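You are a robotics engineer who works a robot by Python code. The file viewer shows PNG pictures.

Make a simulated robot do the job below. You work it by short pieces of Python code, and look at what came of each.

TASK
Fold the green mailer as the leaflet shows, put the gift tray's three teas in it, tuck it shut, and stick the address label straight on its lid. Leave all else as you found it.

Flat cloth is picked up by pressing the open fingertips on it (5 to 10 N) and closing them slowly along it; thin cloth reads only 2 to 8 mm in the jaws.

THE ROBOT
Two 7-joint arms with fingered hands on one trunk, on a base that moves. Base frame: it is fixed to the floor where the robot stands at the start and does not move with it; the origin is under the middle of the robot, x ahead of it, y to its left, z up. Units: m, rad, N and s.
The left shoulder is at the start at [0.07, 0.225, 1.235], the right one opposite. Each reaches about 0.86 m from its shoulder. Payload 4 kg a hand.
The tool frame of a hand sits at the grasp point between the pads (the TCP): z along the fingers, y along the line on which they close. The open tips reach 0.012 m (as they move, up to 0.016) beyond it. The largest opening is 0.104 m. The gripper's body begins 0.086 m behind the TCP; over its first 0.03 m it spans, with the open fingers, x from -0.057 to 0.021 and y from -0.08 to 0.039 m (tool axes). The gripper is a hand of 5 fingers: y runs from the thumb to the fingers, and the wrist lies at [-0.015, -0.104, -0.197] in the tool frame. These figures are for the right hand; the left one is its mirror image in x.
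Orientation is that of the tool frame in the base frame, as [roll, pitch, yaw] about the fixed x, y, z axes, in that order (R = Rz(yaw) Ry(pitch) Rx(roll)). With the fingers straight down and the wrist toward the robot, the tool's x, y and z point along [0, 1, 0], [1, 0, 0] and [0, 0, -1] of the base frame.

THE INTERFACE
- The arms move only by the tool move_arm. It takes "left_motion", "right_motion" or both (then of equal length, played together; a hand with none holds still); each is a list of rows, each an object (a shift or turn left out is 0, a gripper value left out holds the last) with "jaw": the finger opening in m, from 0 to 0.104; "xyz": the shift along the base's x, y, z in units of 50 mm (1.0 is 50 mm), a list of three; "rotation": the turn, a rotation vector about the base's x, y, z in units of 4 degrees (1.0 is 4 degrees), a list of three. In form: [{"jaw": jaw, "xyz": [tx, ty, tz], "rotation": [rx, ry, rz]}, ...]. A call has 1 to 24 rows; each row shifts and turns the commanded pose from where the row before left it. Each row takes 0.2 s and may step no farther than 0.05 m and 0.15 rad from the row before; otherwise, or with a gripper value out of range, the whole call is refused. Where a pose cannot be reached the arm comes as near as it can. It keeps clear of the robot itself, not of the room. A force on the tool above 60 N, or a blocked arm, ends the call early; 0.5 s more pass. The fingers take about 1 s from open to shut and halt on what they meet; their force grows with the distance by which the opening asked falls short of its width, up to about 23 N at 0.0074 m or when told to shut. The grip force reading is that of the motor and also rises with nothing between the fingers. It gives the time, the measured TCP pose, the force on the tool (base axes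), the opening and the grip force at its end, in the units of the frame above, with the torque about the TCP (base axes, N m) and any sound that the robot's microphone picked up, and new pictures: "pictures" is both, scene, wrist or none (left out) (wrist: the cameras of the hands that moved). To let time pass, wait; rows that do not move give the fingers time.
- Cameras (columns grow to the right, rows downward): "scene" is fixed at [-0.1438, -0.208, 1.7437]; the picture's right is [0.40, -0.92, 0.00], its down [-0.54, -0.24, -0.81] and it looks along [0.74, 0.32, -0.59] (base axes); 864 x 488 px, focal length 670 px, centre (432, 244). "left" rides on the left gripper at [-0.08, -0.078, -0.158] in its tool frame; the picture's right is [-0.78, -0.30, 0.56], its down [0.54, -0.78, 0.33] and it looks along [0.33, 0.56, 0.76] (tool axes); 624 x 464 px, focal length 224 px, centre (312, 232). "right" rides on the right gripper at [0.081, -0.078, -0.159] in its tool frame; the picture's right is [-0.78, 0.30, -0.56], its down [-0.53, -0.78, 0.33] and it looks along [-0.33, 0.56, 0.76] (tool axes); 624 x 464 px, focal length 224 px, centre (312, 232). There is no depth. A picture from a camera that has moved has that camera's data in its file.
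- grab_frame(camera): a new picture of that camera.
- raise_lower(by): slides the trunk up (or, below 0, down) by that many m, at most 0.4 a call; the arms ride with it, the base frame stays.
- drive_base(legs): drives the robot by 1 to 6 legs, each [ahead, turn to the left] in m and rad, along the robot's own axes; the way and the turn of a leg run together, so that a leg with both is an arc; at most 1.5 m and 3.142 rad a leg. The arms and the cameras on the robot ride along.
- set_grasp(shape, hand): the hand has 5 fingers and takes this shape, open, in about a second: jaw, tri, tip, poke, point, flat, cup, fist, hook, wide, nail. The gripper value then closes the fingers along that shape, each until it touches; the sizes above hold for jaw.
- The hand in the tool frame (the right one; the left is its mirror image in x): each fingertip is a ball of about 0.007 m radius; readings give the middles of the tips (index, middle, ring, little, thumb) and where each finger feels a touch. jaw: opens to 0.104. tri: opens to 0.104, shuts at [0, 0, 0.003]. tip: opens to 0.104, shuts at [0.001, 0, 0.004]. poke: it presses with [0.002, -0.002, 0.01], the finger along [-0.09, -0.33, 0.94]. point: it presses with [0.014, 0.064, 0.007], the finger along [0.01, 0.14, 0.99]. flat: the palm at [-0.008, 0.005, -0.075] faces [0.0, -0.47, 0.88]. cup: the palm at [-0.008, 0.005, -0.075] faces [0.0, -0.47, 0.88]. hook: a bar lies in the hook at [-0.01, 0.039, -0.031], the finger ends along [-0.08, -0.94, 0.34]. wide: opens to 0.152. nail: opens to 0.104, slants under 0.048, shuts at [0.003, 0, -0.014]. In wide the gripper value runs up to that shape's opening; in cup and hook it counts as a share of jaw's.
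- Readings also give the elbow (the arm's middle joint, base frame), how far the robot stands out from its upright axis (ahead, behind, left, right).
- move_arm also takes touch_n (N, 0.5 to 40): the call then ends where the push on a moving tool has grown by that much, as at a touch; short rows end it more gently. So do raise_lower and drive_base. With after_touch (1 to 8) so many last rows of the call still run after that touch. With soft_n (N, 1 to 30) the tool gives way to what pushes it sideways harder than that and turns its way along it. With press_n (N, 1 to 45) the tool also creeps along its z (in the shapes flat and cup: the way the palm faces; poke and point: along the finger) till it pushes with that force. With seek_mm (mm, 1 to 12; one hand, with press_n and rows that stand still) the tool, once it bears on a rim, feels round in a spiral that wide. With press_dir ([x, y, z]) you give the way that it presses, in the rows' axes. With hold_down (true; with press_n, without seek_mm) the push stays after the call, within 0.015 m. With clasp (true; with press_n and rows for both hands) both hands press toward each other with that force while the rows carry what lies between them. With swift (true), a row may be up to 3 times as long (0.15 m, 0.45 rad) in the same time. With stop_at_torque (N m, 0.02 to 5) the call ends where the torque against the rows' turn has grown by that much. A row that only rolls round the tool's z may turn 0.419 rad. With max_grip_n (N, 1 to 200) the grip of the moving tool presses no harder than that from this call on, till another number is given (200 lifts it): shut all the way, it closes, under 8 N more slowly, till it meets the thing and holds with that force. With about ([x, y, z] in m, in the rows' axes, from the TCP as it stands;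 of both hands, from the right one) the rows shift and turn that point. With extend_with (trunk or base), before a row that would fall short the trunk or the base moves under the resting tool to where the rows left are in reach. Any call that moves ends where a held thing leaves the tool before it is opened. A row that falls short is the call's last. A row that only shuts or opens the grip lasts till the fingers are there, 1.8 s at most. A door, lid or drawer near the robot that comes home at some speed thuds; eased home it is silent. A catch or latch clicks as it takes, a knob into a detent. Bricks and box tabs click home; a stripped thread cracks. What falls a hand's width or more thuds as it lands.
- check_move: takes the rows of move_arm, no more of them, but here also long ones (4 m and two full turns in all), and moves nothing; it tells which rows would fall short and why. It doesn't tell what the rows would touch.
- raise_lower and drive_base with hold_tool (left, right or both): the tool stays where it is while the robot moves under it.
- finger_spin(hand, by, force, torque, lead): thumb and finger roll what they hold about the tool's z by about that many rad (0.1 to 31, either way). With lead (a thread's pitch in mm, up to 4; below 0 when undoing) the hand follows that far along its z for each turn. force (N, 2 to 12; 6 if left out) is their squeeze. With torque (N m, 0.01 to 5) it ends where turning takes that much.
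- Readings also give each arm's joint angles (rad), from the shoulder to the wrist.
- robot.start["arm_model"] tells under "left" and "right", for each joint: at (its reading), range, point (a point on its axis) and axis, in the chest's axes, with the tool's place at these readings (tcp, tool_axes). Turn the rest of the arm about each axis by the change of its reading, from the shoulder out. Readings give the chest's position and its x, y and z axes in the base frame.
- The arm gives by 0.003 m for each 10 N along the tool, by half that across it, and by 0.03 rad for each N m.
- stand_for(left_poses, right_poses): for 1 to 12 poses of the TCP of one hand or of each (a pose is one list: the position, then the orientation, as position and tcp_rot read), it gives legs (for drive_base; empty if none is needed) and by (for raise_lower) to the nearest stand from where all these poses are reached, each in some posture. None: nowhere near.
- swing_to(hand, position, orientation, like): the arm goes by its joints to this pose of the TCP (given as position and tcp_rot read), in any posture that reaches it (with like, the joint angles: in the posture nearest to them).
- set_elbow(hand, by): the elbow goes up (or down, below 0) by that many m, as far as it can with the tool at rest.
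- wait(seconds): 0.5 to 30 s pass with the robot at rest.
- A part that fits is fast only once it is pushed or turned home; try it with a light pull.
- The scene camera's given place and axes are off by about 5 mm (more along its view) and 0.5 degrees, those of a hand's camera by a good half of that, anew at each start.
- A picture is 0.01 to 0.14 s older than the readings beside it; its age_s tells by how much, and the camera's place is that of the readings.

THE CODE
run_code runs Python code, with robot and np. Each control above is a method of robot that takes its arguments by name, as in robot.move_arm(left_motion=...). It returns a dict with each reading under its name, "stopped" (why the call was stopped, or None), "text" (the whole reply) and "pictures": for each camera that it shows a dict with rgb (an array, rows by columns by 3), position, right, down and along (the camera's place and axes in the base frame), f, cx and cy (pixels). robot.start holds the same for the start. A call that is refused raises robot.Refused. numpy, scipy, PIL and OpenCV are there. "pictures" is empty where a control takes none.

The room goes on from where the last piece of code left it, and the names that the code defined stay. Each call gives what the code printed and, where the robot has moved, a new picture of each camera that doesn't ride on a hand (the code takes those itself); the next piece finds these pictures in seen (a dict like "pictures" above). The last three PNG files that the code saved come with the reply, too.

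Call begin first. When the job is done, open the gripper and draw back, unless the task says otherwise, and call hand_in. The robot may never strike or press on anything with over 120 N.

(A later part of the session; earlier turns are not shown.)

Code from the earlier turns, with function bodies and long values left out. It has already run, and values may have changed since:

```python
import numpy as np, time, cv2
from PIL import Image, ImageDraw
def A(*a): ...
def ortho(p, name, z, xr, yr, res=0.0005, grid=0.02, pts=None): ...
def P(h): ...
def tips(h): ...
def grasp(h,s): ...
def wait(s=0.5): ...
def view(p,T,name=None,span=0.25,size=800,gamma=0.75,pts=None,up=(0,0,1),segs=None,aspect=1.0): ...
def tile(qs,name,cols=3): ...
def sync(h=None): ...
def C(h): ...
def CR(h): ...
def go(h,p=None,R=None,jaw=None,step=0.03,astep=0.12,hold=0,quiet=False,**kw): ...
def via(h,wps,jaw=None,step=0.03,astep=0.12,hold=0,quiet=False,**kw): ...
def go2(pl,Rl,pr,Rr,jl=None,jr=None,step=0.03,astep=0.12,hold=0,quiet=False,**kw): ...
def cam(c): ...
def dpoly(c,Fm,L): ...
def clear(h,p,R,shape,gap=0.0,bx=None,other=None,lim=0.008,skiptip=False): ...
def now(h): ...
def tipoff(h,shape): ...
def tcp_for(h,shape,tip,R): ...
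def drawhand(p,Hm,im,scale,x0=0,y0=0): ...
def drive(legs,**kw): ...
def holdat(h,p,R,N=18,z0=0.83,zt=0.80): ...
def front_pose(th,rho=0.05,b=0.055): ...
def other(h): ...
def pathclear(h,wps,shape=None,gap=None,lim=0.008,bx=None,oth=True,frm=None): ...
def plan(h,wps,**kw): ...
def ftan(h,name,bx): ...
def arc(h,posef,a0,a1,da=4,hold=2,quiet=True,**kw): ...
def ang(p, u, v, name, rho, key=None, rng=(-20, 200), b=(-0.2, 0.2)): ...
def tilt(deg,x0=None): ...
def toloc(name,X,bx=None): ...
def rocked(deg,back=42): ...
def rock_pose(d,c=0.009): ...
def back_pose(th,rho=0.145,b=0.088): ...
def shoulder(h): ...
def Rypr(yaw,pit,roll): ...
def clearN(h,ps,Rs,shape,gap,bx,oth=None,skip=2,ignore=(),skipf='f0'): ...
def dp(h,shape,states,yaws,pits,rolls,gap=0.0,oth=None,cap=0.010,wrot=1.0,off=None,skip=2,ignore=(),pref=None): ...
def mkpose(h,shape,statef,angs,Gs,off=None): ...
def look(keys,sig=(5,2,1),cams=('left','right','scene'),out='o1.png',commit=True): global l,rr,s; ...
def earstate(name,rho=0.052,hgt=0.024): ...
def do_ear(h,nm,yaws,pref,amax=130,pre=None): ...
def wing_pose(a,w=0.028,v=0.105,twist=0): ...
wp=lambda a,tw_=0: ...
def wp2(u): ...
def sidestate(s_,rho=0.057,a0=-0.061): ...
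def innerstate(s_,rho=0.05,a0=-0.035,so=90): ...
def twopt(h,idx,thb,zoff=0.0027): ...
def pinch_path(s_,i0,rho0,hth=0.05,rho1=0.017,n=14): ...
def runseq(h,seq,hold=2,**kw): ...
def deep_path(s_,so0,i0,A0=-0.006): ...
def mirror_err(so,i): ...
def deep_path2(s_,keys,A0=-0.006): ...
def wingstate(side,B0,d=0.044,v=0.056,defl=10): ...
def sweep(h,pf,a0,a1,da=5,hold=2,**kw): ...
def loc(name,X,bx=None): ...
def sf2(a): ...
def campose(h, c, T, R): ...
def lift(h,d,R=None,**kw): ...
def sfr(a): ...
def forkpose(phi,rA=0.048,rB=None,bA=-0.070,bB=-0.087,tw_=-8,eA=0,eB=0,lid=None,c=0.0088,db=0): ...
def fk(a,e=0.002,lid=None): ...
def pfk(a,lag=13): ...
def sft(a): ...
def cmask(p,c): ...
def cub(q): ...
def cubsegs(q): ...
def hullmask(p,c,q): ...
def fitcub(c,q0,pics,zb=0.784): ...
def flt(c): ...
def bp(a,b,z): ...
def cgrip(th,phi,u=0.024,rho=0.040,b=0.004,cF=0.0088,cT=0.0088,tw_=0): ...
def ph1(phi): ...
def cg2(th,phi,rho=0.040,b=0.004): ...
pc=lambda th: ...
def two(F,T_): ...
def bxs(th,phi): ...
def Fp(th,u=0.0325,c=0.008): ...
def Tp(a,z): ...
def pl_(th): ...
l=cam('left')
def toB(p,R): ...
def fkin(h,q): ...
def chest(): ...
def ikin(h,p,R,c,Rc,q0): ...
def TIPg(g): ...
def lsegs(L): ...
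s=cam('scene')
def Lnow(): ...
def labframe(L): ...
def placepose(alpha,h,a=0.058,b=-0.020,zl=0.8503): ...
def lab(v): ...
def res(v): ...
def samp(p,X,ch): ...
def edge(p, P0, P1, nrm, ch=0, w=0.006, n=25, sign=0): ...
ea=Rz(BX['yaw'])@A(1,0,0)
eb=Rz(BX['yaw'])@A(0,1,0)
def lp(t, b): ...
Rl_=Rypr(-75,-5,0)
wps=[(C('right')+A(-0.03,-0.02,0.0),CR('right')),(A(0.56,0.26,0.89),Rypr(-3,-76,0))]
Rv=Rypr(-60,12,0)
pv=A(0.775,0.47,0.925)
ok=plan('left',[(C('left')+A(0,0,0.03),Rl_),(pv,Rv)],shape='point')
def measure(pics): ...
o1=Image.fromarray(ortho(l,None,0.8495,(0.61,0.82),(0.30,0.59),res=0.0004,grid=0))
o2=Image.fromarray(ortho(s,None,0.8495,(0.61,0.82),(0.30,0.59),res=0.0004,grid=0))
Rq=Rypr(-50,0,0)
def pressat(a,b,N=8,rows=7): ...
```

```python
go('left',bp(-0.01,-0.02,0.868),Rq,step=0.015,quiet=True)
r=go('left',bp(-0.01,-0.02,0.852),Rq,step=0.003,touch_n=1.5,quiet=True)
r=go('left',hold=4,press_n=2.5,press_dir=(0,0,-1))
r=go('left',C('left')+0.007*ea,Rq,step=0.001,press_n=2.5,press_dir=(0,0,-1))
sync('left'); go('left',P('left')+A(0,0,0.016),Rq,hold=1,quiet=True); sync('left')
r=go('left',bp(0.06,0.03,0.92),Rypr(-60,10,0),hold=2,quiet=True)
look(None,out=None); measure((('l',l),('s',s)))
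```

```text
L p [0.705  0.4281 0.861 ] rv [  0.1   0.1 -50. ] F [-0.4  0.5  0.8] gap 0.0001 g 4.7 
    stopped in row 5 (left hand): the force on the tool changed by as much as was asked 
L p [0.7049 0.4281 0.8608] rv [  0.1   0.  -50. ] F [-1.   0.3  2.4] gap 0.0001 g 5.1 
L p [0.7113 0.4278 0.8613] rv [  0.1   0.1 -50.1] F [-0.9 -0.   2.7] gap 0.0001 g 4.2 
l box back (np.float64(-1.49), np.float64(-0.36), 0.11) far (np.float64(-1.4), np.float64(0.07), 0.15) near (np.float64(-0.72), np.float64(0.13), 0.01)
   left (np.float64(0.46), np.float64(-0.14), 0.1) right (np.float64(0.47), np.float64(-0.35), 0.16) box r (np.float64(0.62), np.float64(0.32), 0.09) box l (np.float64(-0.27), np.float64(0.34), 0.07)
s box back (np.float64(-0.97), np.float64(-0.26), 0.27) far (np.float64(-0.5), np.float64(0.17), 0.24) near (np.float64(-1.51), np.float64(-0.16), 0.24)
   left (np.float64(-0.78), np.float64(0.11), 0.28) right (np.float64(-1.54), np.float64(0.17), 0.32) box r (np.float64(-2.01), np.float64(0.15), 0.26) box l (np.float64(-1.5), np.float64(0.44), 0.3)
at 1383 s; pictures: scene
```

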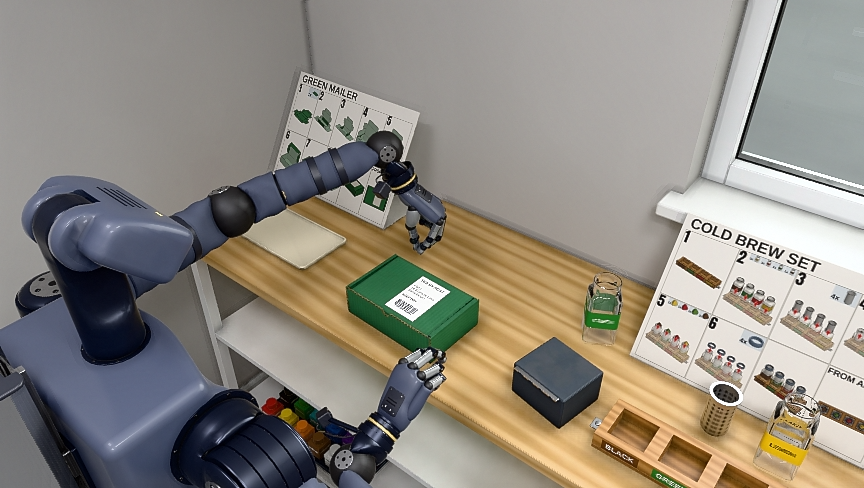

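```python
r=grasp('left','point'); sync('left')
Rl_=Rypr(-70,0,0)
def tipto(t,**kw): return go('left',tcp_for('left','point',t,Rl_),Rl_,**kw)
print(clear('left',tcp_for('left','point',bp(-0.066,-0.02,0.856),Rl_),Rl_,'point',other=now('right'),lim=0.012,skiptip=True))
r=tipto(bp(-0.0665,-0.035,0.89),step=0.02,quiet=True)
r=tipto(bp(-0.0665,-0.035,0.864),step=0.01,hold=1); print(loc('base',tips('left')[0]))
r=tipto(bp(-0.0665,-0.035,0.850),step=0.002,touch_n=1.2); print(loc('base',tips('left')[0]))
r=go('left',hold=4,press_n=1.5,press_dir=(0,0,-1)); print(loc('base',tips('left')[0]))
for k in range(3):
    r=go('left',C('left')+0.004*ea,Rl_,step=0.001,press_n=1.5,press_dir=(0,0,-1)); print(loc('base',tips('left')[0]))
sync('left'); go('left',P('left')+A(0,0,0.02),Rl_,hold=1,quiet=True); sync('left')
r=go('left',A(0.775,0.47,0.925),Rypr(-60,12,0),hold=2,quiet=True)
look(None,out=None); measure((('l',l),('s',s)))
```

```text
{}
L p [0.6393 0.4799 0.863 ] rv [  0.2   0.2 -70.1] F [ 0.6 -0.6  0.2] gap 0.0001 g 0.0 
[-0.066  -0.035   0.0821]
L p [0.6389 0.4805 0.8523] rv [  0.1   0.1 -70.1] F [ 0.5 -0.1 -0.5] gap 0.096 g 0.1 {'idx': [0.6478, 0.4157, 0.8455]}
    stopped in row 7 (left hand): the force on the tool changed by as much as was asked 
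[-0.0663 -0.0349  0.0723]
L p [0.639  0.4803 0.852 ] rv [  0.1   0.  -70.1] F [0.3 0.1 1.6] gap 0.096 g 0.0 {'idx': [0.6489, 0.4138, 0.8466]}
[-0.0664 -0.0349  0.0708]
L p [0.6427 0.4805 0.8519] rv [ -0.1   0.  -70.1] F [-1.1  0.5  0.5] gap 0.096 g 0.2 {'idx': [0.6532, 0.4166, 0.846]}
[-0.064  -0.0334  0.0709]
L p [0.6475 0.4807 0.8527] rv [ -0.1  -0.  -70.1] F [-0.7  1.6  2.1] gap 0.0003 g 0.1 {'idx': [0.6567, 0.4156, 0.848]}
[-0.0569 -0.0351  0.0717]
L p [0.651  0.4797 0.8526] rv [ -0.1   0.  -70.2] F [-1.2 -0.9  1.7] gap 0.0962 g 0.1 {'idx': [0.6593, 0.4154, 0.8479]}
[-0.0544 -0.0349  0.0722]
l box back (np.float64(-1.46), np.float64(-0.27), 0.14) far (np.float64(-1.36), np.float64(0.23), 0.15) near (np.float64(-0.45), np.float64(0.21), 0.03)
   left (np.float64(1.37), np.float64(-0.18), 0.11) right (np.float64(1.72), np.float64(-0.47), 0.16) box r (np.float64(2.14), np.float64(0.22), 0.1) box l (np.float64(0.17), np.float64(0.32), 0.06)
s box back (np.float64(-0.98), np.float64(-0.26), 0.27) far (np.float64(-0.5), np.float64(0.16), 0.24) near (np.float64(-1.49), np.float64(-0.13), 0.26)
   left (np.float64(-0.78), np.float64(0.1), 0.28) right (np.float64(-1.54), np.float64(0.17), 0.32) box r (np.float64(-1.99), np.float64(0.17), 0.24) box l (np.float64(-1.49), np.float64(0.44), 0.3)
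at 1397 s; pictures: scene
```

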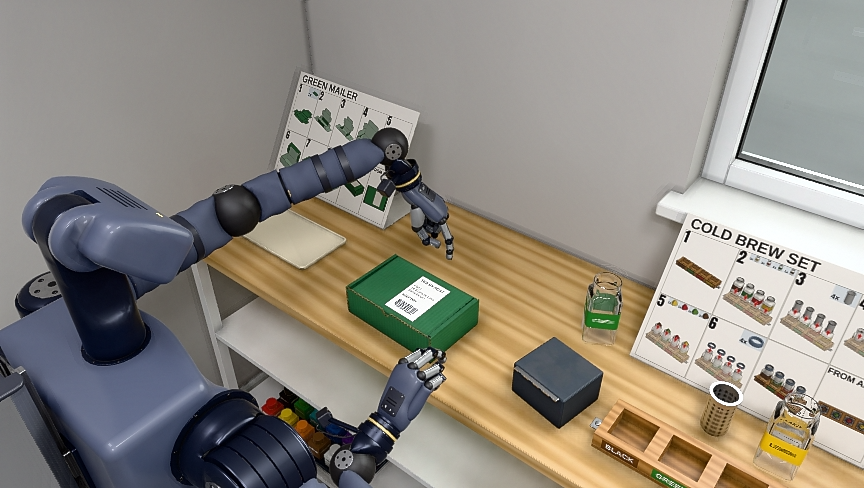

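```python
w1=(A(0.80,0.64,0.90),Rypr(-85,-15,-10))
ok=plan('left',[(A(0.77,0.56,0.93),Rypr(-70,0,0)),w1],shape='point')
if ok[1] and not ok[0]: r=via('left',[(A(0.77,0.56,0.93),Rypr(-70,0,0)),w1],hold=1,quiet=True)
l=cam('left'); rr=cam('right')
v1=view(l,bp(0,0.05,0.82),span=0.22,size=500,aspect=1.5); v2=view(rr,bp(0,-0.02,0.82),span=0.2,size=500,aspect=1.5)
w2=[(A(0.72,0.68,0.96),Rypr(-60,0,0)),(A(0.62,0.70,0.98),Rypr(-40,-10,0))]
ok=plan('left',w2,shape='point')
if ok[1]: r=via('left',w2,quiet=True)
r=drive([[-0.15,0]])
r=grasp('left','jaw'); r=grasp('right','jaw'); sync()
r=go2(None,None,None,None,jl=0.1,jr=0.1,hold=2,max_grip_n=200)
r=wait(10)
s=cam('scene')
tile([v1,v2],'t.png',2)
a0=np.asarray(robot.start['pictures']['scene']['rgb']).astype(np.uint8); a1=np.asarray(s['rgb']).astype(np.uint8)
tile([Image.fromarray(a0),Image.fromarray(a1),Image.fromarray(np.clip(2*np.abs(a0.astype(int)-a1),0,255).astype(np.uint8))],'t2.png',2)
```

```text
clear: {} | left hand would fall short: row 2 (row 2: the arm is stretched; short by 0.038 m and 0.175 rad; no clear posture reaches the last pose from here; it does with the base 0.1 m ahead and 0.0 to the left; it does with the tool turned by [-0.087, -0.506, 0.14] rad about the base axes; with extend_with the robot looks for a place from which the rows are in reach)
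clear: {} | every row is in reach
robot [-0.0577  0.4354] -0.2 None
L p [0.4698 0.7007 0.9812] rv [ -3.3  -9.4 -39.6] F [-0.   0.1 -0.7] gap 0.097 g 0.0 
R p [0.4086 0.2627 0.8915] rv [ -2.2 -75.9  -2.5] F [-0.2  0.4  0.7] gap 0.1002 g 0.0
at 1414 s; pictures: scene, t.png, t2.png
```

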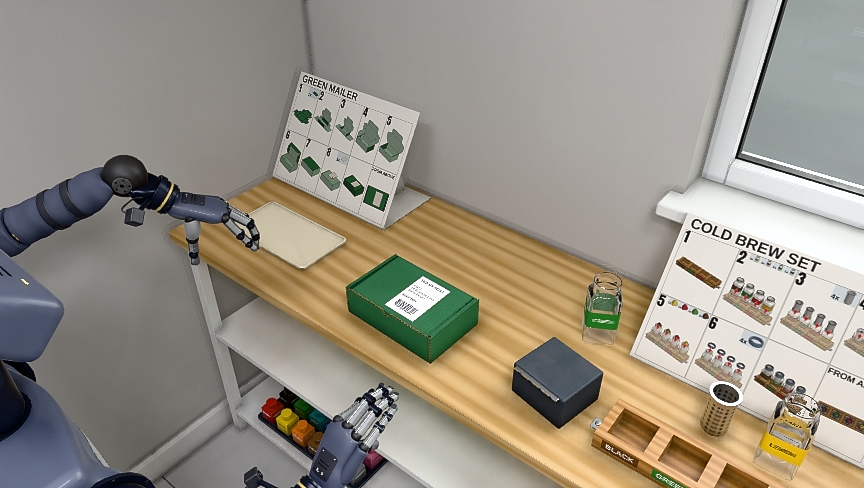

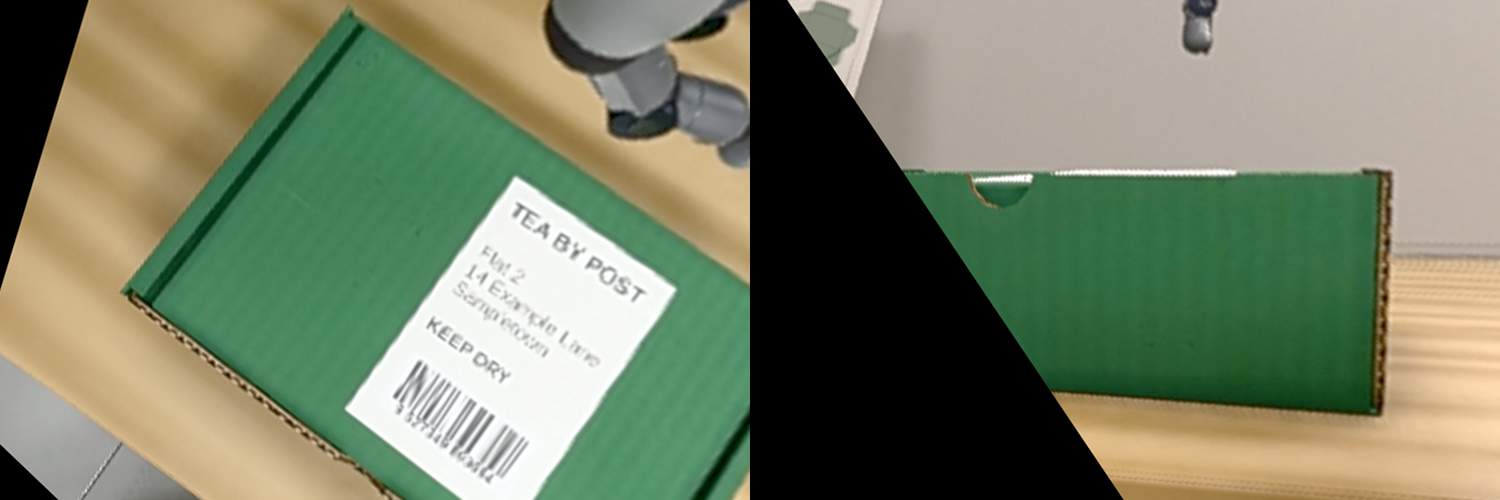

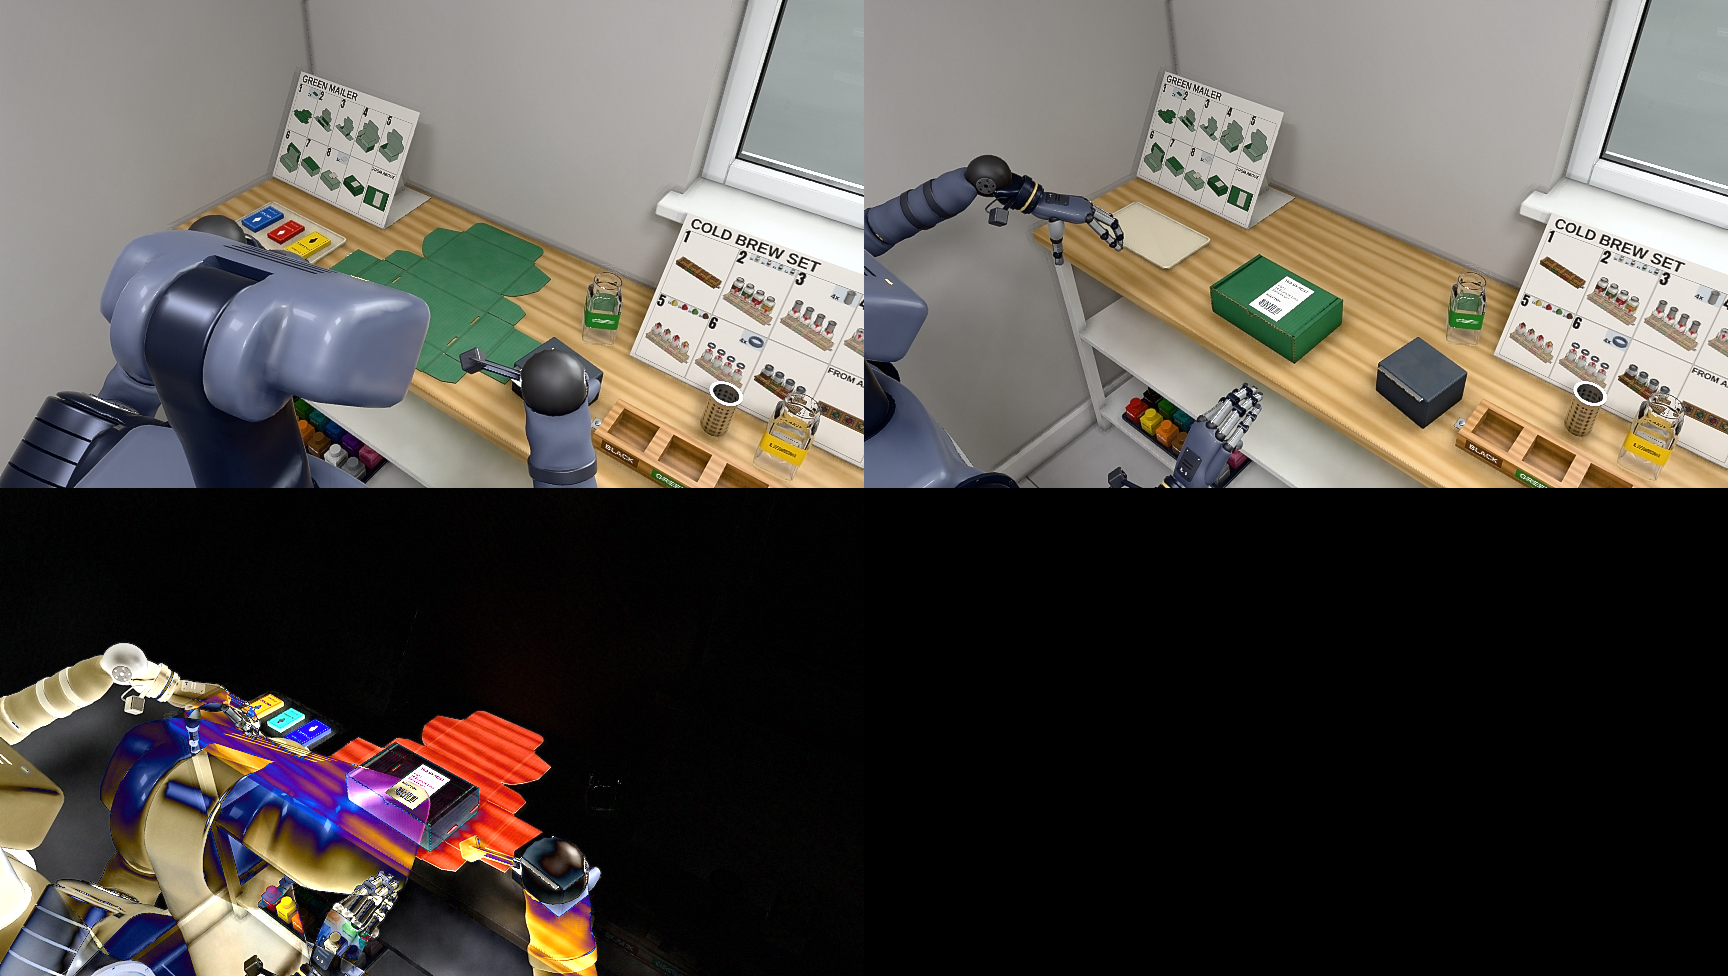

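Request:
hand_in()

```text
Handed in.
```

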